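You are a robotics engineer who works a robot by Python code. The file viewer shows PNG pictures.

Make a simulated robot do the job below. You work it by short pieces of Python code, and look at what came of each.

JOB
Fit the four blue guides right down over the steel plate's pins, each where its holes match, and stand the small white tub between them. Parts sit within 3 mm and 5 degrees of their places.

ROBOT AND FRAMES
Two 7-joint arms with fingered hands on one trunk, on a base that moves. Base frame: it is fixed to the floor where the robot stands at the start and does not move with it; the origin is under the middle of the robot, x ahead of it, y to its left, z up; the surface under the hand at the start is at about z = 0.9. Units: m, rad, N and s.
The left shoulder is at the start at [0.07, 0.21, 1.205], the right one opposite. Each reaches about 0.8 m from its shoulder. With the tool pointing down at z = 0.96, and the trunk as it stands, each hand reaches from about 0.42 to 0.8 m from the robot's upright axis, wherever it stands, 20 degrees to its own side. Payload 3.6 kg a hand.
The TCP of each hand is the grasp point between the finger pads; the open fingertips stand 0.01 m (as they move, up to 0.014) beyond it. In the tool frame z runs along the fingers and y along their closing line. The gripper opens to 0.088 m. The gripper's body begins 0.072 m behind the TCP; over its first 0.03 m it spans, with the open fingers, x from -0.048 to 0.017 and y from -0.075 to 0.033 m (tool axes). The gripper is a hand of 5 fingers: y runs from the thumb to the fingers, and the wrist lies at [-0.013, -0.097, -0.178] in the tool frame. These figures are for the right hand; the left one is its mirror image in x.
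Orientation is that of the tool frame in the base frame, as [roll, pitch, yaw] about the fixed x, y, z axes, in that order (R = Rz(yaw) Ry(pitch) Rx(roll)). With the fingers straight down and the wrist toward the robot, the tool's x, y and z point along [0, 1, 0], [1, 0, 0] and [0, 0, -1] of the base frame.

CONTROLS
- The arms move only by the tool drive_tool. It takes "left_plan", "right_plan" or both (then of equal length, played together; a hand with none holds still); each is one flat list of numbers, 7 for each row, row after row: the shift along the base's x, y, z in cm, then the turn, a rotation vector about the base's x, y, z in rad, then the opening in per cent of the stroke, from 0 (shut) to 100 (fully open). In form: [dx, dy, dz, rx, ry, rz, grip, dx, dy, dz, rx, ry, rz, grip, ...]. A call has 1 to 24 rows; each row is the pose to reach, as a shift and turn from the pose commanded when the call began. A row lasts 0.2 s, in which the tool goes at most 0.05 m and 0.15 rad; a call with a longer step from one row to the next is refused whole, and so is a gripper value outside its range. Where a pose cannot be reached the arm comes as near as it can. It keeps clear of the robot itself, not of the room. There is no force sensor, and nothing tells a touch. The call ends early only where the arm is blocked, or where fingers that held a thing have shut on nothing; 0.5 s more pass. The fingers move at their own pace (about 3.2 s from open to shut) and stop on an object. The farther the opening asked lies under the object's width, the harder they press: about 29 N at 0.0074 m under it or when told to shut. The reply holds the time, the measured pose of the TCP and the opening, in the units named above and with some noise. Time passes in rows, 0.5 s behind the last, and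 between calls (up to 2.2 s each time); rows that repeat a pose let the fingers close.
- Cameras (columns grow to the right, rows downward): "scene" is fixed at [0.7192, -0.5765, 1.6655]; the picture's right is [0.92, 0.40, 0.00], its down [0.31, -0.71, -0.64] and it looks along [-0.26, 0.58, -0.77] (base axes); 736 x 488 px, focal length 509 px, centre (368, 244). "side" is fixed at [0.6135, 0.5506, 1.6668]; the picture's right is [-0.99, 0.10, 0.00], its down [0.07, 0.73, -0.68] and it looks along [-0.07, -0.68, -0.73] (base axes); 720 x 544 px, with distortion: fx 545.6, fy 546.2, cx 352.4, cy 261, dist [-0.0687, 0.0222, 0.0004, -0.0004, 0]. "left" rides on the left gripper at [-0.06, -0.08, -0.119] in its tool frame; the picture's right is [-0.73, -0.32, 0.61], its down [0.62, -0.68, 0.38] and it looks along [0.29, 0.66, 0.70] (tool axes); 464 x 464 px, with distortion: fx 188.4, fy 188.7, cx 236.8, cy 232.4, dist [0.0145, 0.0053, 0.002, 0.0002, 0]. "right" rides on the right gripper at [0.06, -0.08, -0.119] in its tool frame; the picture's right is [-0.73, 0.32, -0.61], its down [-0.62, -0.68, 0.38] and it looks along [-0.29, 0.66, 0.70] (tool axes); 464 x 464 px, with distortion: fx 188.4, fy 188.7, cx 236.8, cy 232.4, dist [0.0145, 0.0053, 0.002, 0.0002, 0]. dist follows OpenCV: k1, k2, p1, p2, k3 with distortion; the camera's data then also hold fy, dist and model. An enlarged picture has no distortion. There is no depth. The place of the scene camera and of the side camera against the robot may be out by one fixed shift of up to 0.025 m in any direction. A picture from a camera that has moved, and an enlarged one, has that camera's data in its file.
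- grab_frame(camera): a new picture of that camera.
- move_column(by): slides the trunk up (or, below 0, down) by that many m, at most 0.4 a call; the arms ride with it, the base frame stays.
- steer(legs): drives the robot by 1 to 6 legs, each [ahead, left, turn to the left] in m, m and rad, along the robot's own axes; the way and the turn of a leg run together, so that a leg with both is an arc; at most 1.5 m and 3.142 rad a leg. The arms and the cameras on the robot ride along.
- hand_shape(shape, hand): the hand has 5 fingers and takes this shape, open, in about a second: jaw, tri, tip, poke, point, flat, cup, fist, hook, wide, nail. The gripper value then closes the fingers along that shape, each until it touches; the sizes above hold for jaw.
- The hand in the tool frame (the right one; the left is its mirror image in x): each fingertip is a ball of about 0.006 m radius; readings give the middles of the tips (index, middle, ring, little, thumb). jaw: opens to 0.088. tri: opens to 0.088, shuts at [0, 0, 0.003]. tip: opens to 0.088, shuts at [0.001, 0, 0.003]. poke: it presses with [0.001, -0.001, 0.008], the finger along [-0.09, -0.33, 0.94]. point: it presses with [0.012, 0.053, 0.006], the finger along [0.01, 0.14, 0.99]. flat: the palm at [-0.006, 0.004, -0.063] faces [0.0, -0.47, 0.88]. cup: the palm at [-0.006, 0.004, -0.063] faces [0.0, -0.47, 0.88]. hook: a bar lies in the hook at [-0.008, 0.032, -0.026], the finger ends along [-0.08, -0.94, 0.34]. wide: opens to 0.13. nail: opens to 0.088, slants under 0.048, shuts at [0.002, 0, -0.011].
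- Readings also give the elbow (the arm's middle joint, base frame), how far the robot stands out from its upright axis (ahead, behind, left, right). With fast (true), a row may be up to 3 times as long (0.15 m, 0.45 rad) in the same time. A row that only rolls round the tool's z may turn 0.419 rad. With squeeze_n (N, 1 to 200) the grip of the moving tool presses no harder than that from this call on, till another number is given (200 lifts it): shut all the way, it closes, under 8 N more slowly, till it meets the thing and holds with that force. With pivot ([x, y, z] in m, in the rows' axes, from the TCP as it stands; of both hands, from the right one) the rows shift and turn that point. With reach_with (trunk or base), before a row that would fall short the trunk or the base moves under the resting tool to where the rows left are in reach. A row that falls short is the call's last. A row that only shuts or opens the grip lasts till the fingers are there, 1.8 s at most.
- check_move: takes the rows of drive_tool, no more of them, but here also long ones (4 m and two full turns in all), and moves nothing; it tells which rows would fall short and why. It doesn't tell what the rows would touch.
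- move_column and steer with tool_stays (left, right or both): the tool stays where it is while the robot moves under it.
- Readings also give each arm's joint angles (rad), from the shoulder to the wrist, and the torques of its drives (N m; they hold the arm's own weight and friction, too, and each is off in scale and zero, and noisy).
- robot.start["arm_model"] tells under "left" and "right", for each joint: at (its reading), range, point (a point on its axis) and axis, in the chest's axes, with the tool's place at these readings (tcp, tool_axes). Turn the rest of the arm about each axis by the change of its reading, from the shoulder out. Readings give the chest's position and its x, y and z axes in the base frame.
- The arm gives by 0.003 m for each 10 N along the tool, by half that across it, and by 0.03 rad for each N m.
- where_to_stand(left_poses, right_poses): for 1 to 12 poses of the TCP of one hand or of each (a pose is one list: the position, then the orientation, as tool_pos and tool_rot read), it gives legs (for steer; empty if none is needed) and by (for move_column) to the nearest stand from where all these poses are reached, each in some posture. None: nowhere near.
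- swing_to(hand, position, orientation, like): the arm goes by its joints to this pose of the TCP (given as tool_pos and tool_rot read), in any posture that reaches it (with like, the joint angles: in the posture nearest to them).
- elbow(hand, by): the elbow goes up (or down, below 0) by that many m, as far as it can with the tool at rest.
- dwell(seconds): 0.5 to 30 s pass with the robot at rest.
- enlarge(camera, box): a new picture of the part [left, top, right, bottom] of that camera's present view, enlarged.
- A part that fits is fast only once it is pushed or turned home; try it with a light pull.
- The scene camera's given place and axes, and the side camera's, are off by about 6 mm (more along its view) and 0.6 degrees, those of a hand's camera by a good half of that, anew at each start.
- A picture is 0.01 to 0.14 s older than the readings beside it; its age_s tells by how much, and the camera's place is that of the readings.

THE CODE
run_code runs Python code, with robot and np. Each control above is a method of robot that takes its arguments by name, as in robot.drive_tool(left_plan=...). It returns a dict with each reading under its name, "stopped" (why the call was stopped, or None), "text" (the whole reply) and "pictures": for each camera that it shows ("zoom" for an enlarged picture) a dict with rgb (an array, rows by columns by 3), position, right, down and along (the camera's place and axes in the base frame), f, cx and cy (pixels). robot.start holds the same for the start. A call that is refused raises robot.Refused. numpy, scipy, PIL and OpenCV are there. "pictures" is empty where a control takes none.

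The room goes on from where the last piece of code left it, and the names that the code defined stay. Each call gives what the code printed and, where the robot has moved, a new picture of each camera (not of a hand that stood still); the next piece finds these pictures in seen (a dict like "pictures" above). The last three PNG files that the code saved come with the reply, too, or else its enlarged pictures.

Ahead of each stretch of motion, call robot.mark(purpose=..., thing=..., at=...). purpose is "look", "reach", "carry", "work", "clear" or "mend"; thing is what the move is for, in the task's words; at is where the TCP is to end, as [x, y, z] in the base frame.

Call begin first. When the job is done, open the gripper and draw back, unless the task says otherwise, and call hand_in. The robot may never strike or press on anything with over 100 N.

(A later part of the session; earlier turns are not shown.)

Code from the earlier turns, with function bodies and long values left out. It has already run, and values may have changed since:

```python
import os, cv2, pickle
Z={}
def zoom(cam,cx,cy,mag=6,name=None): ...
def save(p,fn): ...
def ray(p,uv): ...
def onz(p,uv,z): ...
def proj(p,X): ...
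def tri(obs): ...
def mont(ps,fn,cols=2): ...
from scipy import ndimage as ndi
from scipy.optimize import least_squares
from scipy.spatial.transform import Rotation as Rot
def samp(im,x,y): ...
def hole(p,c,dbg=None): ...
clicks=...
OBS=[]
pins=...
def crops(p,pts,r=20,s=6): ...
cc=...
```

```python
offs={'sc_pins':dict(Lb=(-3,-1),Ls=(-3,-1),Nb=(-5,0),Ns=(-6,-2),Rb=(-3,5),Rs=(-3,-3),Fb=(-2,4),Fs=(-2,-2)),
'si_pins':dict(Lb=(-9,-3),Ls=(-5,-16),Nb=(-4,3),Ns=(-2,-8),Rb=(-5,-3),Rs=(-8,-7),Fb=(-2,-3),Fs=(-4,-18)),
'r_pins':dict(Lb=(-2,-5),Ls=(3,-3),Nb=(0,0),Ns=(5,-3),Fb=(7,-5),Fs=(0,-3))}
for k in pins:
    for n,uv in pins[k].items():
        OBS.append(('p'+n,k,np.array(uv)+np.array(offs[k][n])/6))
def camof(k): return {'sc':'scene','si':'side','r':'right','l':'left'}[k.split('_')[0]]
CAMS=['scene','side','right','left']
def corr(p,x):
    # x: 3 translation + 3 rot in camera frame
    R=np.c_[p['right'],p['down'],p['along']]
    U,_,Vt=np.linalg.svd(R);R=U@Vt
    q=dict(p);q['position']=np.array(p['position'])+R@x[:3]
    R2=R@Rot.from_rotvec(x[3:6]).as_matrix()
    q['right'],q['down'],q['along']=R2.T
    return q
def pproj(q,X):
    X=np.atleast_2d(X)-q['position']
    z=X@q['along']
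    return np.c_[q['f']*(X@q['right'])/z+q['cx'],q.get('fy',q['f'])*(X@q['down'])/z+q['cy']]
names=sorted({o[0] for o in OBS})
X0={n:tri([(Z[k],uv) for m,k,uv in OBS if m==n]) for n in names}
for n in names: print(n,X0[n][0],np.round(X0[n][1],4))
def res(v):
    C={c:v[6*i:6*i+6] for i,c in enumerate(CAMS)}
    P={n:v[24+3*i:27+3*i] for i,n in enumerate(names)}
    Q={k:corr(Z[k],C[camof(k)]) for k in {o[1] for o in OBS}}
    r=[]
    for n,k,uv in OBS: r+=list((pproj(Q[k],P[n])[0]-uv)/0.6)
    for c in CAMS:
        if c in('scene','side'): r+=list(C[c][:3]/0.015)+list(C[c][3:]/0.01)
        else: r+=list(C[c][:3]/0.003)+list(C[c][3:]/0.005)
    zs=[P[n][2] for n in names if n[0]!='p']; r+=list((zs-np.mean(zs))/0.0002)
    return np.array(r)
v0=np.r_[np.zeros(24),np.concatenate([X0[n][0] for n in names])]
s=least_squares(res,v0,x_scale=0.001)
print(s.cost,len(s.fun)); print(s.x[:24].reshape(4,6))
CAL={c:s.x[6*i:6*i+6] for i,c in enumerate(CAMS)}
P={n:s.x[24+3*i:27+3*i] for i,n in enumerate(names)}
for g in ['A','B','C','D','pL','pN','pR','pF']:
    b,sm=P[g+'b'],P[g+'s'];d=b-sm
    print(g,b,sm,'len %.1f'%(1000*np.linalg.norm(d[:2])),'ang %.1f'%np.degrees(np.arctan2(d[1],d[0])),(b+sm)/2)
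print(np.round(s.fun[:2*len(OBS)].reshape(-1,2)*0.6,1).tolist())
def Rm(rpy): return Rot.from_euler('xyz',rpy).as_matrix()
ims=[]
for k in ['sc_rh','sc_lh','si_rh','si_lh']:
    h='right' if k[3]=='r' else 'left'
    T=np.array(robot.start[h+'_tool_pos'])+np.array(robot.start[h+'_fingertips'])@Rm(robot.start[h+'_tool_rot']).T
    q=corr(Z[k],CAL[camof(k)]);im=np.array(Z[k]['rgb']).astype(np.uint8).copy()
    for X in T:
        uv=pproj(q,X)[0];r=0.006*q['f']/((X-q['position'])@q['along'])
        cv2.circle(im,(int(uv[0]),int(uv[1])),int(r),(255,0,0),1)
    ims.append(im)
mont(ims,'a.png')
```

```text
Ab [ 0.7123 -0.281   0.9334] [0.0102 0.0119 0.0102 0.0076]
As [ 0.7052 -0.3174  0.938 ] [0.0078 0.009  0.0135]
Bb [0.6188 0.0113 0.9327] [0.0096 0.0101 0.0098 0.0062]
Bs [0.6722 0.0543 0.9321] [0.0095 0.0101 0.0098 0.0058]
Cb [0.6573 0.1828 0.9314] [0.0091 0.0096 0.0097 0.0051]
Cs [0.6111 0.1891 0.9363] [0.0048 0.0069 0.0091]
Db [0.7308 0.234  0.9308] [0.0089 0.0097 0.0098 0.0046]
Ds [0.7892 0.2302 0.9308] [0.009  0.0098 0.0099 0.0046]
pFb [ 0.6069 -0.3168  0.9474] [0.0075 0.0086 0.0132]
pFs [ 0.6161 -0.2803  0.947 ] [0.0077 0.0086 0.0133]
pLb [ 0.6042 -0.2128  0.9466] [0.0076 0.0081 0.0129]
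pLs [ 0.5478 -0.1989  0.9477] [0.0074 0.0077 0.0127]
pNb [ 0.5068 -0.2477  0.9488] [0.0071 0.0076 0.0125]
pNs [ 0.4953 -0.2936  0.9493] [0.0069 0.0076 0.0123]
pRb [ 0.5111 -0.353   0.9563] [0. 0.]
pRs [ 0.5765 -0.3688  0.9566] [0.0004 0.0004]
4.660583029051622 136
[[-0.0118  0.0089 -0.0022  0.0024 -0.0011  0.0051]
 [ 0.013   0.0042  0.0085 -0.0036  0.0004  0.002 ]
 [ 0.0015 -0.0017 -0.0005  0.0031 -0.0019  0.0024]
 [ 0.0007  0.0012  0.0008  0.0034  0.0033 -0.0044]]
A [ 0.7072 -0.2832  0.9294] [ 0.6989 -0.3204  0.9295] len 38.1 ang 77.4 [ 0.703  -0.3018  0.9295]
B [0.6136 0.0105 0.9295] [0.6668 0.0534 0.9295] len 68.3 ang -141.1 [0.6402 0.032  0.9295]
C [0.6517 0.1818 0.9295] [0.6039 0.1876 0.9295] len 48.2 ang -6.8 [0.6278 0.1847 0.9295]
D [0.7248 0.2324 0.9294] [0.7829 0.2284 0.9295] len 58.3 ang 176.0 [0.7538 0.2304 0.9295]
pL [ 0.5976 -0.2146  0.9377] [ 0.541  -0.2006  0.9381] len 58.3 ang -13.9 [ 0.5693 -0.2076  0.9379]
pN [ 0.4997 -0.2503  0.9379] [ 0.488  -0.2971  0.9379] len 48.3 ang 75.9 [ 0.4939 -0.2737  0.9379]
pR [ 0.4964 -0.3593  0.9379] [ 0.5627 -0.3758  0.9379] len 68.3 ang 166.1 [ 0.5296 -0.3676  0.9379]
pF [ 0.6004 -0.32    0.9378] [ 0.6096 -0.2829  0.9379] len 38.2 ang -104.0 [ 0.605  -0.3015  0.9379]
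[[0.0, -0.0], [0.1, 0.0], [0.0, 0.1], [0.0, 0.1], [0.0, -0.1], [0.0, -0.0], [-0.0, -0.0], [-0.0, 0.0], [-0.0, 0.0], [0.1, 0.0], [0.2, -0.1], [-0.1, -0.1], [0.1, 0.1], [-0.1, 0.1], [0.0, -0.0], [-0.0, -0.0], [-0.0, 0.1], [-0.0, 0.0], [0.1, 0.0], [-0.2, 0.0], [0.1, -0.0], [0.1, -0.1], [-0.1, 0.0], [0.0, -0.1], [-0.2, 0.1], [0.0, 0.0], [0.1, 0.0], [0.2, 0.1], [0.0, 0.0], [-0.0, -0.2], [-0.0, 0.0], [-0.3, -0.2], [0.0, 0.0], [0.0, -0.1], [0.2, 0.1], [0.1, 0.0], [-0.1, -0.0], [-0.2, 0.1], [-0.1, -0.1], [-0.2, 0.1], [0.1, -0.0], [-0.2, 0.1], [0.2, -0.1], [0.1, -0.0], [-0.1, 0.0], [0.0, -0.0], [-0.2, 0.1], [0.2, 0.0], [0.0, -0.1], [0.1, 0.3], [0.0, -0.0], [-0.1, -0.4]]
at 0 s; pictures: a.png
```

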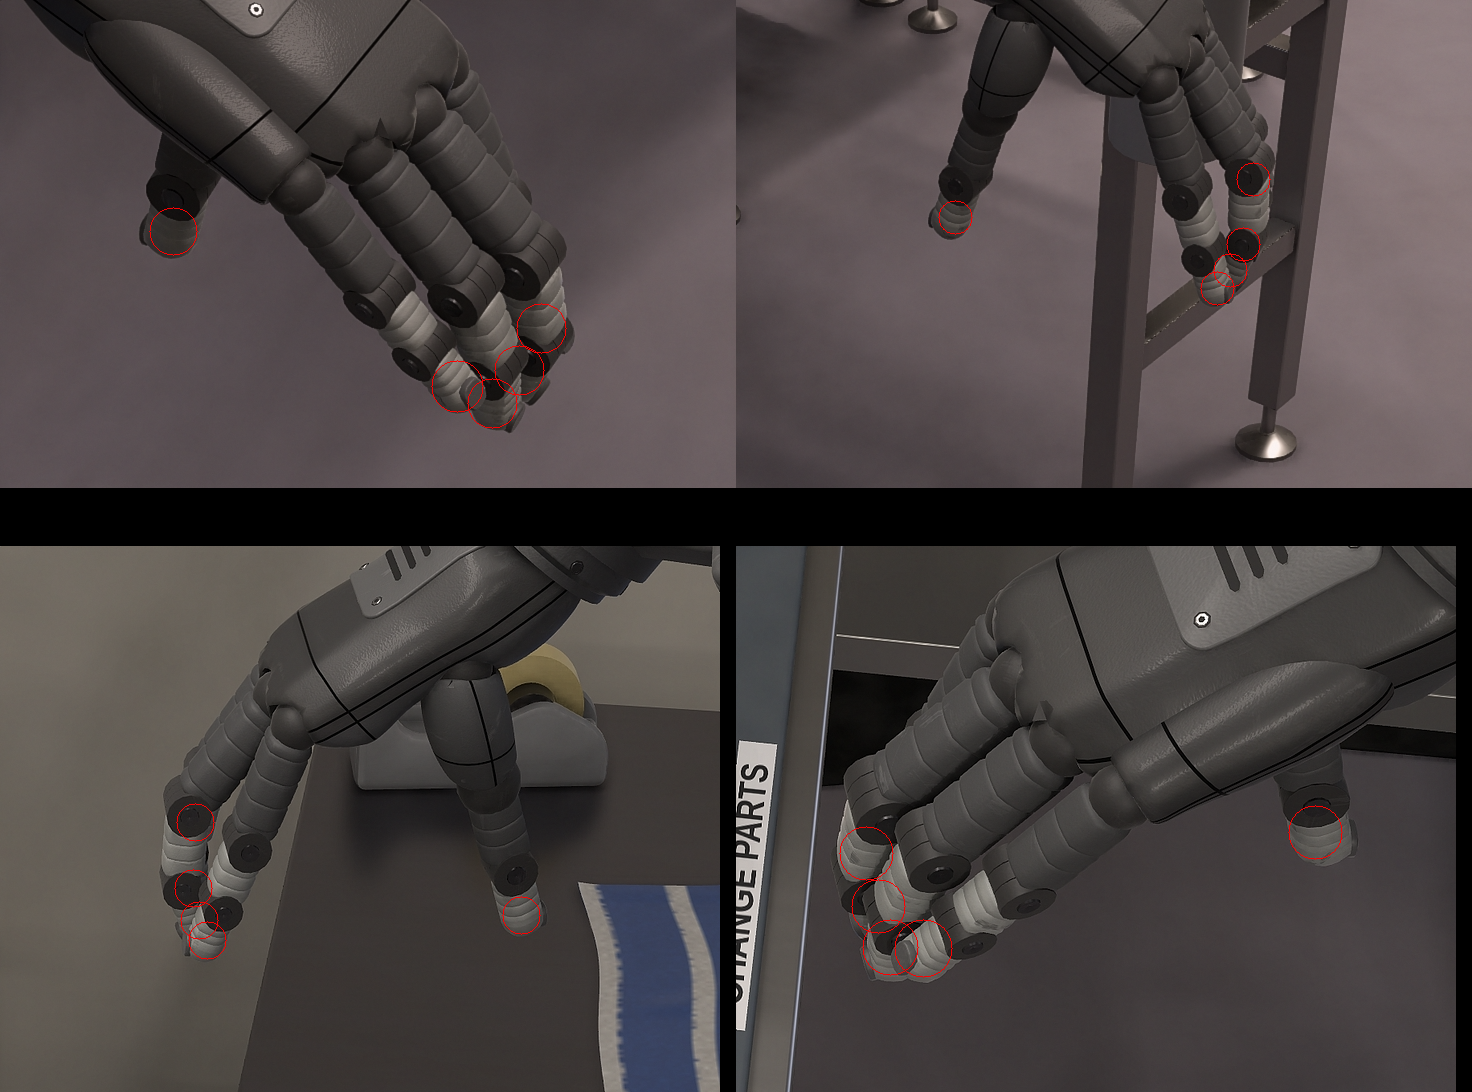

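```python
def Q(k): return corr(Z[k],CAL[camof(k)])
def pic(cam,p=None): return corr(p if p is not None else robot.start['pictures'][cam],CAL[cam])
zt=0.9295
cor={'si_C':[(185,197.5),(544,203),(545,309),(172,304.5)],'si_D':[(182,202),(555,189),(544,304.5),(161,317.5)],'si_B':[(445,131),(511,187),(268,379),(199.5,318)],'sc_A':[(418,55),(514,118),(330,412),(230,343)]}
for k,c in cor.items():
    X=np.array([onz(Q(k),u,zt) for u in c]);g=k[-1]
    print(k,[round(np.linalg.norm(X[i]-X[i-1])*1000,1) for i in range(4)],X.mean(0)-(P[g+'b']+P[g+'s'])/2)
# height of guide
def below(q,X,uv):
    zs=np.linspace(X[2]-0.08,X[2],801);e=[np.linalg.norm(pproj(q,[X[0],X[1],z])[0]-uv) for z in zs];i=np.argmin(e);return zs[i],e[i]
print(below(Q('si_C'),onz(Q('si_C'),(172,304.5),zt),(181,348)),below(Q('si_B'),onz(Q('si_B'),(268,379),zt),(274,427)),below(Q('sc_C'),onz(Q('sc_C'),(485,298),zt),(474,345)))
# plate
print('label',tri([(Q('sc_T'),(81,394.5)),(Q('si_T'),(520,130))]))
print('label corner',tri([(Q('sc_pins'),(341,29.5)),(Q('si_pins'),(571,449))]),tri([(Q('sc_pins'),(320.5,14)),(Q('si_pins'),(609,451.5))]))
S=pic('side');Sc=pic('scene')
print('table edge',[onz(S,u,0.902) for u in [(419,157),(406,300),(381,540)]],[onz(Sc,u,0.902) for u in [(180,434),(484,128),(677,92)]])
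print('back',[onz(S,u,0.902) for u in [(180,139),(0,436)]])
print('base',[onz(S,u,0.3) for u in [(463,410),(460,440),(470,500),(500,385),(580,380),(648,500)]])
print('base tri',tri([(S,(557,408)),(Sc,(196,353))]),tri([(S,(587,492)),(Sc,(245,295))]))
print('right table',[onz(S,u,0.902) for u in [(362,145),(540,162)]],[onz(Sc,u,0.902) for u in [(0,294),(190,486)]])
```

```text
si_C [np.float64(27.5), np.float64(87.5), np.float64(27.2), np.float64(88.7)] [-0.0005 -0.      0.    ]
si_D [np.float64(27.2), np.float64(87.6), np.float64(27.4), np.float64(87.7)] [-0.0001  0.      0.    ]
si_B [np.float64(87.8), np.float64(27.2), np.float64(87.1), np.float64(27.6)] [-0.0003  0.0001  0.    ]
sc_A [np.float64(87.7), np.float64(27.4), np.float64(87.2), np.float64(27.3)] [ 0.     -0.0003  0.    ]
(np.float64(0.9061), np.float64(1.0073253264947184)) (np.float64(0.9064), np.float64(2.4945579211297813)) (np.float64(0.9069000000000002), np.float64(2.26017413828168))
label (array([ 0.4954, -0.158 ,  0.9202]), [np.float64(0.002916510879275173), np.float64(0.0029165108792752847)])
label corner (array([ 0.4919, -0.2031,  0.917 ]), [np.float64(0.00027120951380191937), np.float64(0.00027120951380192875)]) (array([ 0.48  , -0.1999,  0.9178]), [np.float64(0.00021019833101400755), np.float64(0.00021019833101407196)])
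table edge [array([ 0.342 , -0.4593,  0.902 ]), array([ 0.4437, -0.0458,  0.902 ]), array([0.5425, 0.345 , 0.902 ])] [array([ 0.3479, -0.4599,  0.902 ]), array([0.5674, 0.4243, 0.902 ]), array([0.9815, 0.7631, 0.902 ])]
back [array([ 0.9017, -0.5933,  0.902 ]), array([1.0885, 0.1499, 0.902 ])]
base [array([ 0.2286, -0.1239,  0.3   ]), array([ 0.2567, -0.0401,  0.3   ]), array([0.2679, 0.115 , 0.3   ]), array([ 0.1061, -0.188 ,  0.3   ]), array([-0.128 , -0.1773,  0.3   ]), array([-0.1709,  0.1687,  0.3   ])]
base tri (array([-0.0633, -0.1272,  0.2483]), [np.float64(0.007632394413099479), np.float64(0.007632394413099485)]) (array([-0.0497,  0.1151,  0.2489]), [np.float64(0.00044677758430246414), np.float64(0.00044677758430239925)])
right table [array([ 0.4674, -0.5196,  0.902 ]), array([ 0.0669, -0.414 ,  0.902 ])] [array([-0.1032, -0.384 ,  0.902 ]), array([ 0.4049, -0.5134,  0.902 ])]
at 0 s; pictures: none, as the robot has not moved
```

```python
AM=robot.start['arm_model']
def fk(h,q,full=False):
    m=AM[h];R=np.eye(3);t=np.zeros(3);pts=[];axs=[]
    for i in range(7):
        a=np.array(m['axis'][i]);a=a/np.linalg.norm(a);p=np.array(m['point'][i])
        pts.append(R@p+t);axs.append(R@a)
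        Ri=cv2.Rodrigues(a*(q[i]-m['at'][i]))[0]
        t=R@(p-Ri@p)+t;R=R@Ri
    X=R@np.array(m['tcp'])+t;RT=R@np.array(m['tool_axes']).T
    return (X,RT,np.array(pts),np.array(axs)) if full else (X,RT)
def Rz(a): return Rot.from_euler('z',a,degrees=True).as_matrix()
R0=np.array([[0,1,0],[1,0,0],[0,0,-1.]]).T
def Rpsi(psi): return Rz(psi)@R0
def ik(h,X,R,q0,it=80):
    lo,hi=np.array(AM[h]['range']).T;q=np.array(q0,float)
    for _ in range(it):
        x,r,pts,axs=fk(h,q,True)
        e=np.r_[X-x,0.3*Rot.from_matrix(R@r.T).as_rotvec()]
        if np.linalg.norm(e)<2e-4: break
        J=np.r_[np.cross(axs,x-pts).T,0.3*axs.T]
        dq=J.T@np.linalg.solve(J@J.T+1e-4*np.eye(6),e)
        act=((q<=lo+0.031)&(dq<0))|((q>=hi-0.031)&(dq>0))
        if act.any():
            J[:,act]=0;dq=J.T@np.linalg.solve(J@J.T+1e-4*np.eye(6),e)
        dq*=min(1,0.4/max(abs(dq).max(),1e-9))
        q=np.clip(q+dq,lo+0.03,hi-0.03)
    return q,np.linalg.norm(e)
def tochest(X,R,base,zc):
    Rb=Rz(base[2]);return Rb.T@(np.array(X)-[base[0]+0.003,base[1],zc]),Rb.T@R
rng=np.random.default_rng(0)
def reach(h,X,psi,base=(0,0,0),zc=1.2027,n=3):
    x,r=tochest(X,Rpsi(psi),base,zc)
    sgn=1 if h=='right' else -1
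    w=x+r@np.array([-0.013*sgn,-0.097,-0.178])
    if np.linalg.norm(w-np.array(AM[h]['point'][1]))>0.602: return None
    lo,hi=np.array(AM[h]['range']).T
    seeds=[AM[h]['at'],[0.8,0.5,0,1.0,1.7,-0.5,1],[0.8,0.5,0,1.0,0,-0.5,0],[0.8,1.3,0.5,1.0,0,0.5,0]]
    for q0 in seeds:
        q,e=ik(h,x,r,q0,50)
        if e<1e-3: return q
    return None
G={g:(P[g+'b']+P[g+'s'])/2 for g in ['A','B','C','D','pL','pN','pR','pF']}
import time
t0=time.time()
psis=list(range(-180,180,15))
print(' '*22,''.join('%5d'%p for p in psis))
for h,gs in [('right',['A','pF','pL','pN','pR','B','C']),('left',['B','C','D','pL'])]:
  for base,zc in [((0,0,0),1.2),((0.12,0,0),1.3)]:
    for g in gs:
        X=[*G[g][:2],0.925]
        print('%5s %3s %.2f %.1f     '%(h,g,base[0],zc),''.join('    x' if reach(h,X,p,base,zc) is not None else '    .' for p in psis))
print(time.time()-t0)
```

```text
-180 -165 -150 -135 -120 -105  -90  -75  -60  -45  -30  -15    0   15   30   45   60   75   90  105  120  135  150  165
right   A 0.00 1.2          .    .    .    .    .    .    .    .    x    x    x    x    x    x    x    .    .    .    .    .    .    .    .    .
right  pF 0.00 1.2          .    .    .    .    x    .    x    x    x    x    x    x    x    x    x    x    x    x    x    .    .    .    .    .
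right  pL 0.00 1.2          .    .    .    .    .    .    x    x    x    x    x    x    x    x    x    x    x    x    x    x    .    .    .    .
right  pN 0.00 1.2          .    .    .    .    .    .    x    x    x    x    x    x    x    x    x    x    x    x    x    x    x    x    .    .
right  pR 0.00 1.2          .    .    .    x    .    .    x    x    x    x    x    x    x    x    x    x    x    x    x    x    .    .    .    .
right   B 0.00 1.2          .    .    .    .    .    .    .    .    .    x    x    x    x    x    x    x    x    x    .    .    .    .    .    .
right   C 0.00 1.2          .    .    .    .    .    .    .    .    .    .    .    .    .    .    x    x    .    .    .    .    .    .    .    .
right   A 0.12 1.3          .    .    .    .    x    x    x    x    x    x    x    x    x    x    x    x    x    x    x    .    .    .    .    .
right  pF 0.12 1.3          .    x    x    x    x    x    x    x    x    x    x    x    x    x    x    x    x    x    x    x    x    x    .    .
right  pL 0.12 1.3          .    .    .    .    .    .    .    x    x    x    x    x    x    x    x    x    x    x    x    x    x    x    x    x
right  pN 0.12 1.3          .    .    .    .    .    .    .    .    .    x    x    x    x    x    x    x    x    x    x    x    x    x    x    x
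right  pR 0.12 1.3          x    x    x    .    .    x    x    x    x    x    x    x    x    x    x    x    x    x    x    x    x    x    x    x
right   B 0.12 1.3          .    .    .    .    .    .    .    .    x    x    x    x    x    x    x    x    x    x    x    x    x    x    .    .
right   C 0.12 1.3          .    .    .    .    .    .    .    .    .    .    .    .    x    x    x    x    x    x    x    x    .    .    .    .
 left   B 0.00 1.2          .    .    .    .    .    .    x    x    x    x    x    x    x    x    x    x    x    .    .    .    .    .    .    .
 left   C 0.00 1.2          .    .    .    .    .    .    x    x    x    x    x    x    x    x    x    x    x    x    .    .    .    .    .    .
 left   D 0.00 1.2          .    .    .    .    .    .    .    .    .    .    .    .    x    x    x    .    .    .    .    .    .    .    .    .
 left  pL 0.00 1.2          .    .    .    .    .    .    .    x    x    x    x    x    .    .    .    .    .    .    .    .    .    .    .    .
 left   B 0.12 1.3          .    .    .    x    x    x    x    x    x    x    x    x    x    x    x    x    x    x    .    .    .    .    .    .
 left   C 0.12 1.3          .    .    x    x    x    x    x    x    x    x    x    x    x    x    x    x    x    x    x    x    .    .    .    .
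 left   D 0.12 1.3          .    .    .    .    .    .    .    x    x    x    x    x    x    x    x    x    x    x    x    .    .    .    .    .
 left  pL 0.12 1.3          .    .    .    .    x    x    x    x    x    x    x    x    .    .    .    .    .    .    .    .    .    .    .    .
8.471985101699829
at 0 s; pictures: none, as the robot has not moved
```

```python
print('base',[onz(S,u,0.249)[:2] for u in [(463,412),(470,395),(490,385),(463,440),(468,480),(476,510),(495,535),(520,543),(580,380),(648,500)]])
print('base sc',[onz(Sc,u,0.249)[:2] for u in [(153,352),(165,375),(190,393),(208,402),(228,266),(280,278),(311,294)]])
a=zoom('side',500,400,2.2); b=zoom('left',360,340,2.2); c=zoom('right',110,355,2.0); d=zoom('scene',200,370,2.2)
mont([a,d,b,c],'a.png')
```

```text
base [array([ 0.2161, -0.1431]), array([ 0.1834, -0.1935]), array([ 0.1168, -0.219 ]), array([ 0.2357, -0.0613]), array([0.2483, 0.0479]), array([0.2463, 0.1246]), array([0.2147, 0.1884]), array([0.1592, 0.2136]), array([-0.1554, -0.2045]), array([-0.1999,  0.1544])]
base sc [array([-0.195 , -0.1769]), array([-0.1132, -0.2237]), array([-0.0111, -0.2403]), array([ 0.0527, -0.242 ]), array([-0.1691,  0.1949]), array([0.023 , 0.2221]), array([0.1508, 0.206 ])]
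at 0 s; pictures: a.png
```

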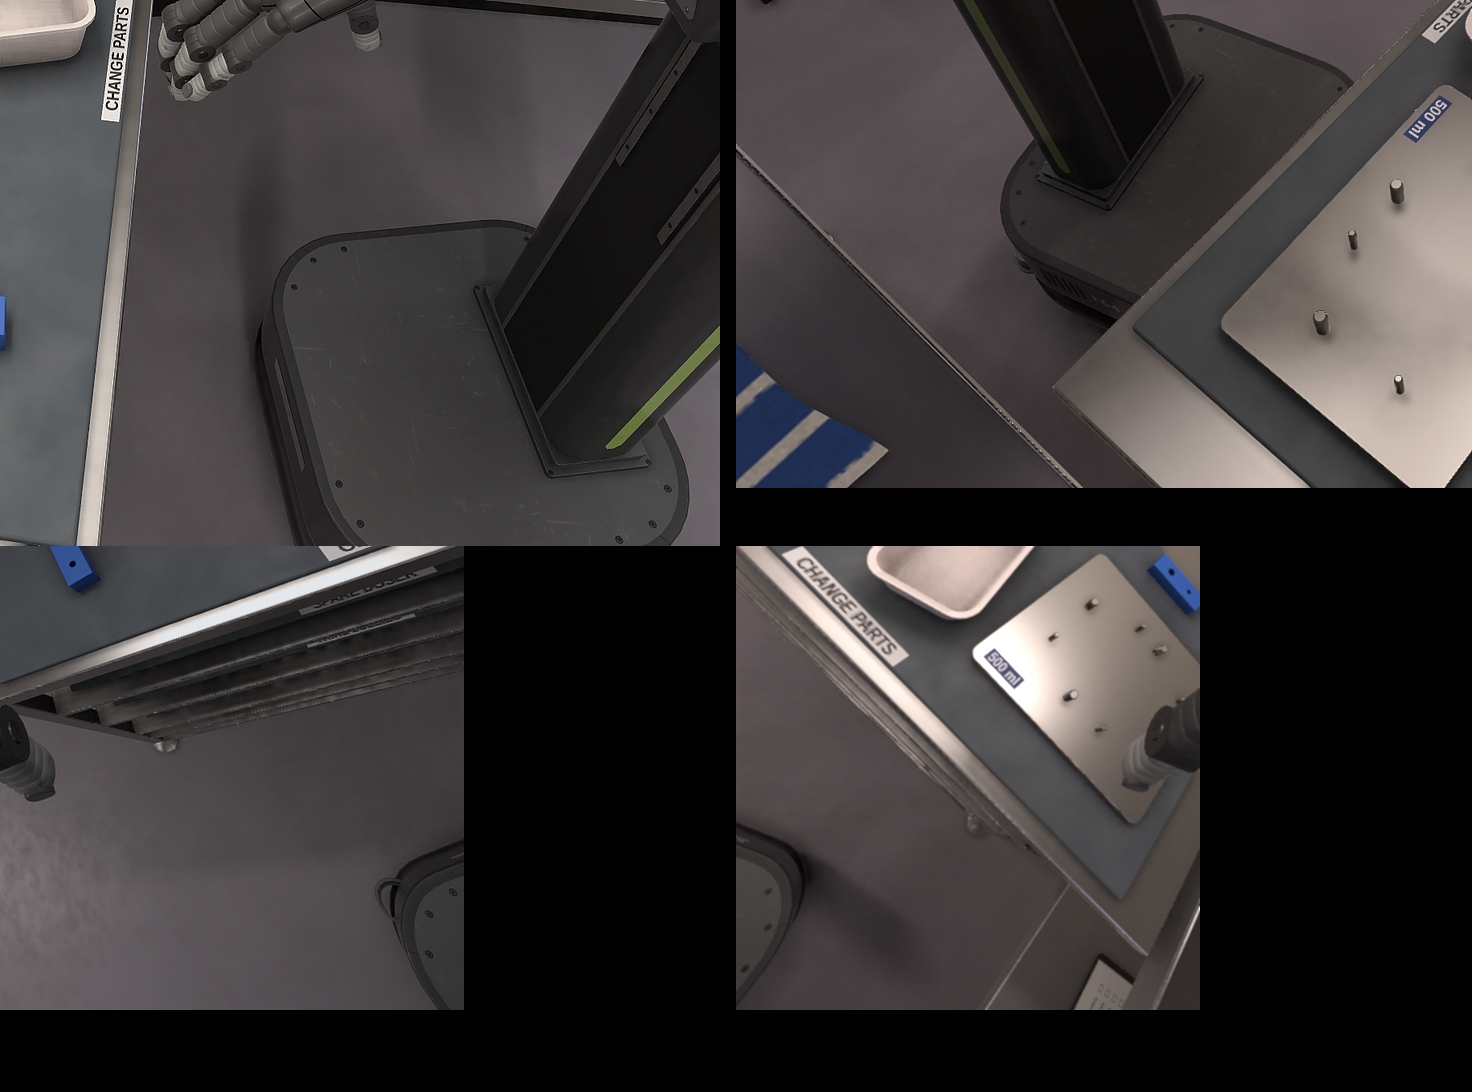

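```python
from scipy.optimize import minimize
def pose(X,psi): return [*map(float,X),*map(float,Rot.from_matrix(Rpsi(psi)).as_euler('xyz'))]
def at(g,z): return np.array([*G[g][:2],z])
ctr=(G['pL']+G['pR']+G['pN']+G['pF'])/4; G['pC']=ctr; print(ctr)
G['T']=np.array([0.575,-0.075,0.95])
RP=[('A',0.925,-12.6),('pF',0.935,166),('pF',0.975,166),('B',0.925,128.9),('pR',0.935,76.1),('C',0.925,83.2),('pN',0.935,165.9),('T',0.945,74),('pC',0.95,-14)]
LP=[('D',0.925,86),('pL',0.935,-103.9)]
print(robot.where_to_stand(right_poses=[pose(at(g,z),p) for g,z,p in RP],left_poses=[pose(at(g,z),p) for g,z,p in LP])['text'])
print(robot.where_to_stand(right_poses=[pose(at(g,z),p) for g,z,p in RP[:3]])['text'])
print(robot.where_to_stand(left_poses=[pose(at(g,z),p) for g,z,p in LP])['text'])
def bestq(h,X,R,base,zc,seeds=None):
    x,r=tochest(X,R,base,zc);lo,hi=np.array(AM[h]['range']).T
    sgn=1 if h=='right' else -1
    w=x+r@np.array([-0.013*sgn,-0.097,-0.178]);d=np.linalg.norm(w-np.array(AM[h]['point'][1]))
    if d>0.61: return -1,None,d
    best=(-1,None,d)
    def ce(v):
        a,b=fk(h,v[:7]);return np.r_[x-a,0.3*cv2.Rodrigues(r@b.T)[0].ravel()]
    for q0 in (seeds or [AM[h]['at'],[0.8,0.5,0,1.0,1.7,-0.5,1],[0.8,1.3,0.5,1.0,0,-0.5,0]]):
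        q,e=ik(h,x,r,q0,40)
        s=minimize(lambda v:-v[7],np.r_[q,0],jac=lambda v:np.r_[np.zeros(7),-1],constraints=[{'type':'eq','fun':ce},{'type':'ineq','fun':lambda v:np.r_[v[:7]-lo,hi-v[:7]]-v[7]}],method='SLSQP',options={'maxiter':40})
        if np.linalg.norm(ce(s.x))<1e-3 and s.x[7]>best[0]: best=(s.x[7],s.x[:7],d)
    return best
for base,zc in [((0.12,0,0),1.3),((0.13,0,-14),1.3),((0.13,0,-7),1.25)]:
    print(base,zc)
    for h,L in (('right',RP),('left',LP+[('C',0.925,-96.8),('pN',0.935,-14.1),('B',0.925,-51),('pR',0.935,-104)])):
        for g,z,p in L:
            m,q,d=bestq(h,at(g,z),Rpsi(p),base,zc);print('  ',h,g,p,'margin %.2f d %.3f'%(m,d),None if q is None else q.round(2))
```

```text
[ 0.5494 -0.2876  0.9379]
legs: [[0.15, 0.0, 0.0]]
by: 0.1
legs: [[0.15, 0.0, 0.0], [0.0, 0.0, 0.262]]
by: 0.0
legs: [[0.15, 0.0, 0.0], [0.0, 0.0, -0.262]]
by: 0.0
(0.12, 0, 0) 1.3
   right A -12.6 margin 0.63 d 0.467 [ 1.38  0.9  -1.94  1.56  0.69 -0.78  1.4 ]
   right pF 166 margin -0.04 d 0.554 [ 1.63 -0.06  2.6   0.99 -2.56 -1.45  2.9 ]
   right pF 166 margin -0.05 d 0.542 [ 1.75 -0.07  2.62  1.09 -2.6  -1.46  2.89]
   right B 128.9 margin -0.60 d 0.583 [-1.75  3.17  1.01  0.68  2.61 -1.19 -1.88]
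   right pR 76.1 margin 0.59 d 0.456 [ 1.32  1.37 -1.89  1.62  2.27 -0.82 -1.54]
   right C 83.2 margin 0.28 d 0.565 [ 1.14 -0.12 -1.57  0.89  1.55 -0.77 -0.58]
   right pN 165.9 margin 0.06 d 0.448 [ 1.76 -0.34  2.51  1.65 -2.28 -1.19  2.57]
   right T 74 margin 0.69 d 0.412 [ 1.12  0.79 -1.57  1.83  1.37 -0.73 -0.31]
   right pC -14 margin 0.30 d 0.320 [ 1.16  1.27 -1.77  2.21  0.39 -1.11  1.6 ]
   left D 86 margin 0.12 d 0.583 [ 1.47  0.08 -2.45  0.68  1.65 -1.29  2.19]
   left pL -103.9 margin 0.23 d 0.560 [ 1.14 -0.17 -1.57  0.94  1.68 -0.91 -0.88]
   left C -96.8 margin 0.54 d 0.507 [ 1.39  0.75 -1.95  1.33  2.32 -0.87 -1.53]
   left pN -14.1 margin -0.04 d 0.530 [ 0.9  -0.44 -1.62  1.17  0.28 -1.45  1.43]
   left B -51 margin 0.80 d 0.455 [ 1.25  0.56 -1.77  1.62  1.01 -0.61  0.41]
   left pR -104 margin -1.00 d 0.642 None
(0.13, 0, -14) 1.3
   right A -12.6 margin 0.65 d 0.504 [ 1.37  0.54 -1.91  1.35  0.8  -0.76  1.26]
   right pF 166 margin -0.23 d 0.592 [ 1.49 -0.17  2.79  0.53 -2.76 -1.64  3.12]
   right pF 166 margin -0.21 d 0.581 [ 1.63 -0.21  2.78  0.71 -2.73 -1.63  3.07]
   right B 128.9 margin -1.00 d 0.625 None
   right pR 76.1 margin 0.56 d 0.482 [ 1.42  1.   -1.97  1.47  2.31 -0.86 -1.53]
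   right C 83.2 margin -1.00 d 0.604 None
   right pN 165.9 margin -0.09 d 0.486 [ 1.78 -0.49  2.66  1.45 -2.42 -1.24  2.76]
   right T 74 margin 0.77 d 0.452 [ 1.31  0.44 -1.8   1.63  1.58 -0.65 -0.44]
   right pC -14 margin 0.40 d 0.354 [ 1.55  0.85 -2.17  2.07  0.48 -1.02  1.72]
   left D 86 margin 0.13 d 0.526 [ 1.62  0.54 -2.44  1.2   1.48 -1.29  2.48]
   left pL -103.9 margin 0.00 d 0.504 [ 0.79  0.13 -1.02  1.35  1.12 -1.19 -0.68]
   left C -96.8 margin 0.63 d 0.458 [ 1.34  1.18 -1.92  1.61  2.23 -0.78 -1.47]
   left pN -14.1 margin -0.06 d 0.489 [ 0.2  -0.46 -0.84  1.43 -0.63 -1.47  0.81]
   left B -51 margin 0.63 d 0.399 [ 0.86  0.93 -1.33  1.88  0.81 -0.78  0.44]
   left pR -104 margin -0.02 d 0.592 [ 1.14 -0.42 -1.56  0.54  1.66 -0.83 -0.79]
(0.13, 0, -7) 1.25
   right A -12.6 margin 0.00 d 0.462 [ 0.76  0.68 -0.84  1.58  0.53 -1.22  0.78]
   right pF 166 margin -0.11 d 0.554 [ 1.75 -0.17  2.67  0.99 -2.64 -1.52  2.95]
   right pF 166 margin -0.14 d 0.545 [ 1.85 -0.17  2.7   1.06 -2.68 -1.55  2.95]
   right B 128.9 margin -0.69 d 0.585 [-1.84  3.26  1.54  0.65  2.06 -1.41 -1.71]
   right pR 76.1 margin 0.52 d 0.446 [ 1.6   1.25 -2.05  1.66  2.26 -0.9  -1.43]
   right C 83.2 margin 0.15 d 0.566 [ 1.23 -0.26 -1.57  0.88  1.59 -0.85 -0.56]
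   right pN 165.9 margin -0.04 d 0.444 [ 1.93 -0.44  2.61  1.67 -2.4  -1.25  2.65]
   right T 74 margin 0.67 d 0.409 [ 1.34  0.66 -1.7   1.84  1.5  -0.74 -0.29]
   right pC -14 margin 0.26 d 0.309 [ 1.49  1.14 -1.94  2.25  0.57 -1.15  1.55]
   left D 86 margin 0.09 d 0.533 [ 1.72  0.36 -2.47  1.15  1.6  -1.32  2.39]
   left pL -103.9 margin 0.48 d 0.513 [ 1.25  0.08 -1.57  1.29  1.62 -0.9  -0.6 ]
   left C -96.8 margin 0.56 d 0.458 [ 1.54  1.03 -2.01  1.6   2.26 -0.86 -1.4 ]
   left pN -14.1 margin -0.15 d 0.492 [ 0.26 -0.55 -0.94  1.42 -0.58 -1.56  0.77]
   left B -51 margin 0.64 d 0.401 [ 1.22  0.8  -1.61  1.87  0.96 -0.77  0.49]
   left pR -104 margin -1.00 d 0.602 None
at 0 s; pictures: scene, side
```

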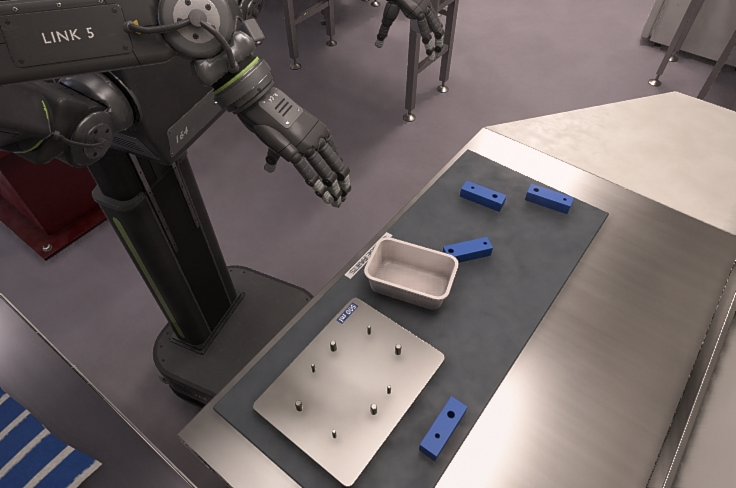

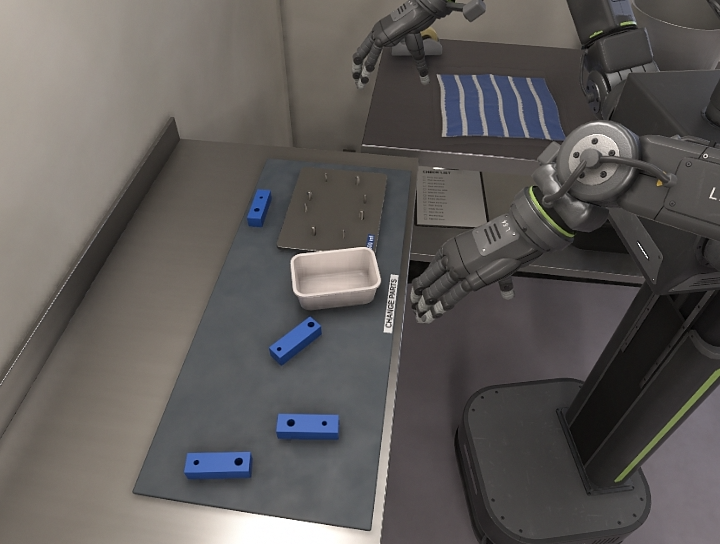

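```python
K0={}
for h in ('right','left'):
    X,R,pts,axs=fk(h,np.zeros(7),True);K0[h]=(X,R,pts,axs);print(h,X,'\n',pts,'\n',axs.round(3))
def rotv(a,th): return Rot.from_rotvec(np.outer(np.atleast_1d(th),a)).as_matrix()
def dec3(Rs,a1,a2,a3):
    # R=R(a1,q1)R(a2,q2)R(a3,q3); two branches
    v=Rs@a3; c=v@a1
    A=a1@a3-(a1@a2)*(a2@a3);B=a1@np.cross(a2,a3);C=(a1@a2)*(a2@a3)
    ph=np.arctan2(B,A);d=np.arccos(np.clip((c-C)/np.hypot(A,B),-1,1));out=[]
    def ang(a,u,w):
        u=u-np.outer(u@a,a);w=w-np.outer(w@a,a);return np.arctan2(np.cross(u,w)@a,(u*w).sum(1))
    for q2 in (ph+d,ph-d):
        q2=(q2+np.pi)%(2*np.pi)-np.pi
        R2=rotv(a2,q2);q1=ang(a1,R2@a3,v)
        R3=np.swapaxes(rotv(a1,q1)@R2,1,2)@Rs
        q3=ang(a3,np.tile(a2,(len(q1),1)),R3@a2)
        out.append(np.c_[q1,q2,q3])
    return out
_t={}
for h in K0:
    X,R,pts,axs=K0[h];q4=np.linspace(0.2,2.8,400)
    W=rotv(axs[3],q4)@(pts[5]-pts[3])+pts[3]-pts[1];_t[h]=(q4,np.linalg.norm(W,axis=1))
def allik(h,X,R,base,zc,n=120):
    x,r=tochest(X,R,base,zc);X0_,R0_,pts,axs=K0[h]
    Rt=r@np.linalg.inv(R0_);w=x+Rt@(pts[5]-X0_)-pts[1];d=np.linalg.norm(w)
    if d>_t[h][1].max(): return None
    q4=np.interp(d,_t[h][1][::-1],_t[h][0][::-1]);R4=rotv(axs[3],q4)[0]
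    w0=R4@(pts[5]-pts[3])+pts[3]-pts[1];u=w/d;u0=w0/np.linalg.norm(w0)
    ax=np.cross(u0,u);Ra=rotv(ax/np.linalg.norm(ax),np.arccos(u0@u))[0]
    Rs=rotv(u,np.linspace(-np.pi,np.pi,n,endpoint=False))@Ra
    el=Rs@(pts[3]-pts[1])+pts[1]
    Rw=np.swapaxes(Rs@R4,1,2)@Rt
    qs=np.concatenate([np.c_[a,np.full(n,q4),b] for a in dec3(Rs,*axs[:3]) for b in dec3(Rw,*axs[4:])])
    lo,hi=np.array(AM[h]['range']).T
    m=np.minimum(qs-lo,hi-qs).min(1)
    return qs,m,np.tile(el,(4,1)),d
def best(h,X,psi,base,zc,neg6=True):
    o=allik(h,X,Rpsi(psi) if np.isscalar(psi) else psi,base,zc)
    if o is None: return -1,None,None
    qs,m,el,d=o
    m=np.where((qs[:,5]<0)|(not neg6),m,-9);m=np.minimum(m,qs[:,3]-0.4)
    i=np.argmax(m);return m[i],qs[i],el[i]
def show(base,zc,items):
    print(base,zc)
    for h,g,z,p in items:
        m,q,el=best(h,at(g,z),p,base,zc);print('  ',h,g,p,'m %.2f'%m,None if q is None else q.round(2),None if q is None else el.round(2))
items=[('right',*r) for r in RP]+[('left',*l) for l in LP+[('C',0.925,-96.8),('pN',0.935,-14.1),('B',0.925,-51),('pR',0.935,-104)]]+[('right','B',0.925,-51),('right','pR',0.935,-104),('right','A',0.925,77),('right','pF',0.935,-104)]
show((0.12,0,0),1.3,items);show((0.12,0,0),1.38,items)
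```

```text
right [ 0.0397 -0.1976 -0.798 ] 
 [[ 0.0677 -0.1423  0.0003]
 [ 0.0677 -0.2102  0.0003]
 [ 0.068  -0.2102 -0.0918]
 [ 0.0975 -0.2102 -0.3064]
 [ 0.0686 -0.2102 -0.3996]
 [ 0.069  -0.2102 -0.5977]
 [ 0.0691 -0.2102 -0.6526]] 
 [[ 0.    -1.     0.   ]
 [-1.     0.    -0.002]
 [ 0.002 -0.    -1.   ]
 [ 0.    -1.     0.   ]
 [ 0.002 -0.    -1.   ]
 [ 0.    -1.     0.   ]
 [ 0.002 -0.    -1.   ]]
left [ 0.0396  0.1978 -0.7981] 
 [[ 0.0677  0.1424  0.0003]
 [ 0.0677  0.2103  0.0003]
 [ 0.0679  0.2103 -0.0917]
 [ 0.0974  0.2102 -0.3064]
 [ 0.0685  0.2103 -0.3996]
 [ 0.0689  0.2104 -0.5977]
 [ 0.0689  0.2104 -0.6527]] 
 [[ 0.    -1.     0.   ]
 [ 1.     0.     0.002]
 [-0.002  0.     1.   ]
 [ 0.    -1.     0.   ]
 [-0.002  0.     1.   ]
 [ 0.    -1.    -0.   ]
 [-0.002 -0.     1.   ]]
(0.12, 0, 0) 1.3
   right A -12.6 m 0.61 [ 1.34  0.91 -1.88  1.56  0.69 -0.8   1.37] [ 0.27 -0.44 -0.06]
   right pF 166 m -0.04 [ 1.62  0.48 -2.56  0.99  2.55 -1.45 -2.81] [ 0.35 -0.34 -0.01]
   right pF 166 m -0.05 [ 1.75 -0.07  2.62  1.09 -2.6  -1.46  2.89] [ 0.37 -0.2   0.03]
   right B 128.9 m 0.22 [ 1.39 -0.03 -2.13  0.68  2.61 -1.19 -1.88] [ 0.37 -0.18 -0.07]
   right pR 76.1 m 0.58 [ 1.34  1.37 -1.91  1.62  2.28 -0.82 -1.55] [ 0.15 -0.5  -0.03]
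   right C 83.2 m 0.28 [ 1.14 -0.12 -1.57  0.89  1.55 -0.77 -0.58] [ 0.34 -0.14 -0.12]
   right pN 165.9 m 0.16 [ 1.7   0.8  -2.41  1.65  2.2  -1.25 -2.41] [ 0.3  -0.42  0.01]
   right T 74 m 0.69 [ 1.33  0.77 -1.85  1.83  1.45 -0.56 -0.27] [ 0.3  -0.4  -0.06]
   right pC -14 m 0.30 [ 1.52  1.22 -2.17  2.21  0.39 -1.06  1.73] [ 0.2  -0.49 -0.02]
   left D 86 m 0.12 [ 1.47  0.08 -2.45  0.68  1.65 -1.29  2.19] [ 0.37  0.22 -0.05]
   left pL -103.9 m 0.23 [ 1.13 -0.17 -1.55  0.94  1.66 -0.92 -0.88] [ 0.34  0.13 -0.12]
   left C -96.8 m 0.52 [ 1.37  0.76 -1.91  1.33  2.29 -0.89 -1.52] [ 0.3   0.4  -0.06]
   left pN -14.1 m -0.04 [ 0.91 -0.44 -1.64  1.17  0.3  -1.45  1.44] [ 0.28  0.05 -0.16]
   left B -51 m 0.79 [ 1.25  0.56 -1.77  1.62  1.01 -0.61  0.42] [ 0.33  0.35 -0.09]
   left pR -104 m -1.00 None None
   right B -51 m 0.12 [ 1.6  -0.27 -2.38  1.19  1.44 -1.29  2.45] [ 0.36 -0.11 -0.01]
   right pR -104 m 0.02 [ 1.78  0.83 -2.52  1.87  1.28 -1.4   2.92] [ 0.29 -0.43  0.02]
   right A 77 m 0.38 [ 1.29  0.72 -1.82  0.81  2.45 -1.03 -1.62] [ 0.31 -0.39 -0.07]
   right pF -104 m 0.06 [ 1.74  0.5  -2.5   1.57  1.54 -1.34  2.85] [ 0.35 -0.34  0.02]
(0.12, 0, 0) 1.38
   right A -12.6 m 0.73 [ 1.14  0.8  -1.83  1.33  0.55 -0.67  1.45] [ 0.28 -0.41 -0.1 ]
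   right pF 166 m -0.04 [ 1.36  0.35 -2.6   0.64  2.66 -1.45 -2.95] [ 0.35 -0.3  -0.09]
   right pF 166 m -0.02 [ 1.5   0.42 -2.59  0.85  2.6  -1.43 -2.87] [ 0.35 -0.32 -0.04]
   right B 128.9 m -1.00 None None
   right pR 76.1 m 0.61 [ 0.79  1.22 -1.45  1.41  2.23 -0.8  -1.67] [ 0.16 -0.49 -0.09]
   right C 83.2 m -0.01 [ 1.17 -0.4  -2.42  0.39  2.84 -0.57 -1.21] [ 0.31 -0.07 -0.13]
   right pN 165.9 m 0.23 [ 1.44  0.72 -2.32  1.45  2.15 -1.18 -2.49] [ 0.31 -0.4  -0.05]
   right T 74 m 0.87 [ 1.05  0.7  -1.7   1.63  1.39 -0.54 -0.43] [ 0.29 -0.39 -0.13]
   right pC -14 m 0.44 [ 1.26  1.09 -2.12  2.01  0.19 -0.98  1.88] [ 0.22 -0.47 -0.06]
   left D 86 m -1.00 None None
   left pL -103.9 m 0.08 [ 0.99 -0.32 -1.55  0.55  1.74 -0.87 -1.2 ] [ 0.3   0.09 -0.15]
   left C -96.8 m 0.53 [ 1.15  0.64 -1.81  1.08  2.28 -0.89 -1.67] [ 0.3   0.37 -0.11]
   left pN -14.1 m -0.08 [ 0.66 -0.48 -1.56  0.9   0.03 -1.24  1.36] [ 0.23  0.04 -0.2 ]
   left B -51 m 0.88 [ 1.02  0.49 -1.66  1.4   0.95 -0.53  0.26] [ 0.31  0.33 -0.15]
   left pR -104 m -1.00 None None
   right B -51 m 0.11 [ 1.29 -0.28 -2.32  0.91  1.21 -1.3   2.38] [ 0.34 -0.11 -0.1 ]
   right pR -104 m 0.07 [ 1.47  0.79 -2.37  1.67  1.15 -1.35  2.93] [ 0.29 -0.41 -0.04]
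   right A 77 m -1.00 None None
   right pF -104 m 0.11 [ 1.48  0.46 -2.41  1.35  1.43 -1.3   2.84] [ 0.35 -0.33 -0.05]
at 0 s; pictures: none, as the robot has not moved
```

```python
nv=np.array([np.cos(np.radians(-14)),np.sin(np.radians(-14)),0]);tv=np.array([-nv[1],nv[0],0])
for q,uv,z in [(pic('left',b),(166,200),0.01),(pic('right',c),(238,277),0.01),(pic('left',b),(320,160),0.1),(pic('left',b),(460,122),0.1),(pic('left',b),(376,343),0.15),(pic('right',c),(68,320),0.12),(pic('right',c),(45,293),0.12)]:
    X=onz(q,uv,z);print(X,X@nv,X@tv)
def ext(base,v):
    u=Rz(-base[2])@v;return base[0]*v[0]+base[1]*v[1]+0.14*abs(u[0])+0.125*abs(u[1])+0.13
sets={'A':[('right','A',0.925,-12.6),('right','pF',0.935,166),('right','pF',0.97,166)],
'B':[('right','B',0.925,128.9),('right','pR',0.935,76.1)],
'C':[('right','C',0.925,83.2),('right','pN',0.935,165.9),('right','pN',0.97,165.9)],
'D':[('left','D',0.925,86),('left','pL',0.935,-103.9)],
'T':[('right','T',0.945,74),('right','pC',0.95,-14),('right','pC',1.0,-14)],
'Bl':[('left','B',0.925,-51),('left','pR',0.935,-104)],'Cl':[('left','C',0.925,-96.8),('left','pN',0.935,-14.1)]}
out=[]
for hd in (-14,-7,0,7,14,21,28,36,45):
  for y in (-0.08,-0.04,0,0.04):
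    for zc in (1.26,1.32,1.38):
        x=(0.425-ext((0,y,hd),nv))/nv[0];base=(x,y,hd)
        r={k:min(best(h,at(g,z),p,base,zc)[0] for h,g,z,p in v) for k,v in sets.items()}
        out.append((base,zc,r,ext(base,-tv)))
for key in (['A','B','C','D','T'],['A','B','C'],['A'],['D','T'],['B','C','D','T'],['Bl','Cl','D']):
    print(key)
    for base,zc,r,e in sorted(out,key=lambda o:-min(o[2][k] for k in key))[:5]: print('  ',np.round(base,3),zc,{k:round(float(v),2) for k,v in r.items()},round(e,2))
```

```text
[0.5659 0.3953 0.01  ] 0.453508495031136 0.5204262957148126
[ 0.3654 -0.4318  0.01  ] 0.45898460110656597 -0.33061857760551727
[0.4791 0.0533 0.1   ] 0.45193424821462364 0.16758250007268782
[ 0.4302 -0.1757  0.1   ] 0.45989633249701056 -0.06641716544522097
[0.2124 0.1926 0.15  ] 0.15944219585417527 0.23830055252669874
[ 0.2064 -0.1703  0.12  ] 0.2414397052912239 -0.1153630452347889
[ 0.2285 -0.1054  0.12  ] 0.24718536895510143 -0.04696511897361602
['A', 'B', 'C', 'D', 'T']
   [0.123 0.    7.   ] 1.26 {'A': 0.01, 'B': 0.33, 'C': 0.13, 'D': 0.06, 'T': 0.07, 'Bl': -1.0, 'Cl': -0.16} 0.27
   [0.143 0.04  0.   ] 1.32 {'A': -0.0, 'B': 0.33, 'C': 0.1, 'D': 0.09, 'T': 0.21, 'Bl': -1.0, 'Cl': -0.21} 0.21
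   [0.133 0.    0.   ] 1.32 {'A': -0.01, 'B': 0.27, 'C': 0.14, 'D': 0.13, 'T': 0.2, 'Bl': -1.0, 'Cl': -0.04} 0.25
   [0.143 0.04  0.   ] 1.26 {'A': -0.03, 'B': 0.33, 'C': 0.1, 'D': 0.06, 'T': 0.12, 'Bl': -1.0, 'Cl': -0.19} 0.21
   [ 0.145  0.    -7.   ] 1.32 {'A': -0.04, 'B': 0.11, 'C': 0.11, 'D': 0.14, 'T': 0.24, 'Bl': -1.0, 'Cl': 0.01} 0.24
['A', 'B', 'C']
   [ 0.099 -0.08  45.   ] 1.32 {'A': 0.26, 'B': 0.25, 'C': 0.44, 'D': -1.0, 'T': -0.04, 'Bl': -1.0, 'Cl': -1.0} 0.37
   [ 0.109 -0.04  45.   ] 1.32 {'A': 0.23, 'B': 0.22, 'C': 0.46, 'D': -1.0, 'T': 0.01, 'Bl': -1.0, 'Cl': -1.0} 0.33
   [ 0.099 -0.08  45.   ] 1.26 {'A': 0.22, 'B': 0.23, 'C': 0.34, 'D': -1.0, 'T': -0.15, 'Bl': -1.0, 'Cl': -1.0} 0.37
   [ 0.123  0.04  36.   ] 1.32 {'A': 0.2, 'B': 0.28, 'C': 0.35, 'D': -1.0, 'T': 0.14, 'Bl': -1.0, 'Cl': -1.0} 0.25
   [ 0.109 -0.04  45.   ] 1.26 {'A': 0.22, 'B': 0.19, 'C': 0.36, 'D': -1.0, 'T': -0.1, 'Bl': -1.0, 'Cl': -1.0} 0.33
['A']
   [ 0.099 -0.08  45.   ] 1.32 {'A': 0.26, 'B': 0.25, 'C': 0.44, 'D': -1.0, 'T': -0.04, 'Bl': -1.0, 'Cl': -1.0} 0.37
   [ 0.099 -0.08  45.   ] 1.38 {'A': 0.25, 'B': 0.19, 'C': 0.54, 'D': -1.0, 'T': 0.11, 'Bl': -1.0, 'Cl': -1.0} 0.37
   [ 0.129  0.04  45.   ] 1.32 {'A': 0.24, 'B': 0.17, 'C': 0.3, 'D': -1.0, 'T': 0.17, 'Bl': -1.0, 'Cl': -1.0} 0.24
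   [ 0.109 -0.04  45.   ] 1.32 {'A': 0.23, 'B': 0.22, 'C': 0.46, 'D': -1.0, 'T': 0.01, 'Bl': -1.0, 'Cl': -1.0} 0.33
   [ 0.109 -0.04  45.   ] 1.38 {'A': 0.23, 'B': 0.14, 'C': 0.43, 'D': -1.0, 'T': 0.16, 'Bl': -1.0, 'Cl': -1.0} 0.33
['D', 'T']
   [  0.14  -0.08 -14.  ] 1.38 {'A': -1.0, 'B': -1.0, 'C': -1.0, 'D': 0.25, 'T': 0.27, 'Bl': 0.3, 'Cl': 0.17} 0.3
   [ 0.125 -0.08  -7.   ] 1.38 {'A': -0.11, 'B': -1.0, 'C': -1.0, 'D': 0.27, 'T': 0.25, 'Bl': 0.04, 'Cl': 0.17} 0.32
   [ 0.135 -0.04  -7.   ] 1.38 {'A': -0.06, 'B': -1.0, 'C': -1.0, 'D': 0.22, 'T': 0.3, 'Bl': -1.0, 'Cl': 0.11} 0.28
   [  0.15  -0.04 -14.  ] 1.38 {'A': -0.19, 'B': -1.0, 'C': -1.0, 'D': 0.22, 'T': 0.31, 'Bl': 0.11, 'Cl': 0.12} 0.26
   [  0.14  -0.08 -14.  ] 1.32 {'A': -0.1, 'B': -1.0, 'C': -1.0, 'D': 0.21, 'T': 0.26, 'Bl': 0.37, 'Cl': 0.16} 0.3
['B', 'C', 'D', 'T']
   [0.133 0.    0.   ] 1.32 {'A': -0.01, 'B': 0.27, 'C': 0.14, 'D': 0.13, 'T': 0.2, 'Bl': -1.0, 'Cl': -0.04} 0.25
   [  0.17   0.04 -14.  ] 1.32 {'A': -0.07, 'B': 0.19, 'C': 0.13, 'D': 0.11, 'T': 0.28, 'Bl': -1.0, 'Cl': -0.02} 0.18
   [ 0.145  0.    -7.   ] 1.32 {'A': -0.04, 'B': 0.11, 'C': 0.11, 'D': 0.14, 'T': 0.24, 'Bl': -1.0, 'Cl': 0.01} 0.24
   [ 0.155  0.04  -7.   ] 1.32 {'A': -0.04, 'B': 0.28, 'C': 0.11, 'D': 0.11, 'T': 0.25, 'Bl': -1.0, 'Cl': -0.07} 0.19
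   [ 0.123 -0.04   0.   ] 1.26 {'A': -0.05, 'B': 0.21, 'C': 0.12, 'D': 0.11, 'T': 0.12, 'Bl': -0.29, 'Cl': 0.03} 0.29
['Bl', 'Cl', 'D']
   [  0.14  -0.08 -14.  ] 1.38 {'A': -1.0, 'B': -1.0, 'C': -1.0, 'D': 0.25, 'T': 0.27, 'Bl': 0.3, 'Cl': 0.17} 0.3
   [  0.14  -0.08 -14.  ] 1.26 {'A': -0.11, 'B': -1.0, 'C': -1.0, 'D': 0.17, 'T': 0.25, 'Bl': 0.41, 'Cl': 0.17} 0.3
   [  0.14  -0.08 -14.  ] 1.32 {'A': -0.1, 'B': -1.0, 'C': -1.0, 'D': 0.21, 'T': 0.26, 'Bl': 0.37, 'Cl': 0.16} 0.3
   [ 0.125 -0.08  -7.   ] 1.32 {'A': -0.04, 'B': -1.0, 'C': -1.0, 'D': 0.19, 'T': 0.22, 'Bl': 0.16, 'Cl': 0.15} 0.32
   [ 0.125 -0.08  -7.   ] 1.26 {'A': -0.08, 'B': -1.0, 'C': -1.0, 'D': 0.12, 'T': 0.2, 'Bl': 0.21, 'Cl': 0.14} 0.32
at 0 s; pictures: none, as the robot has not moved
```

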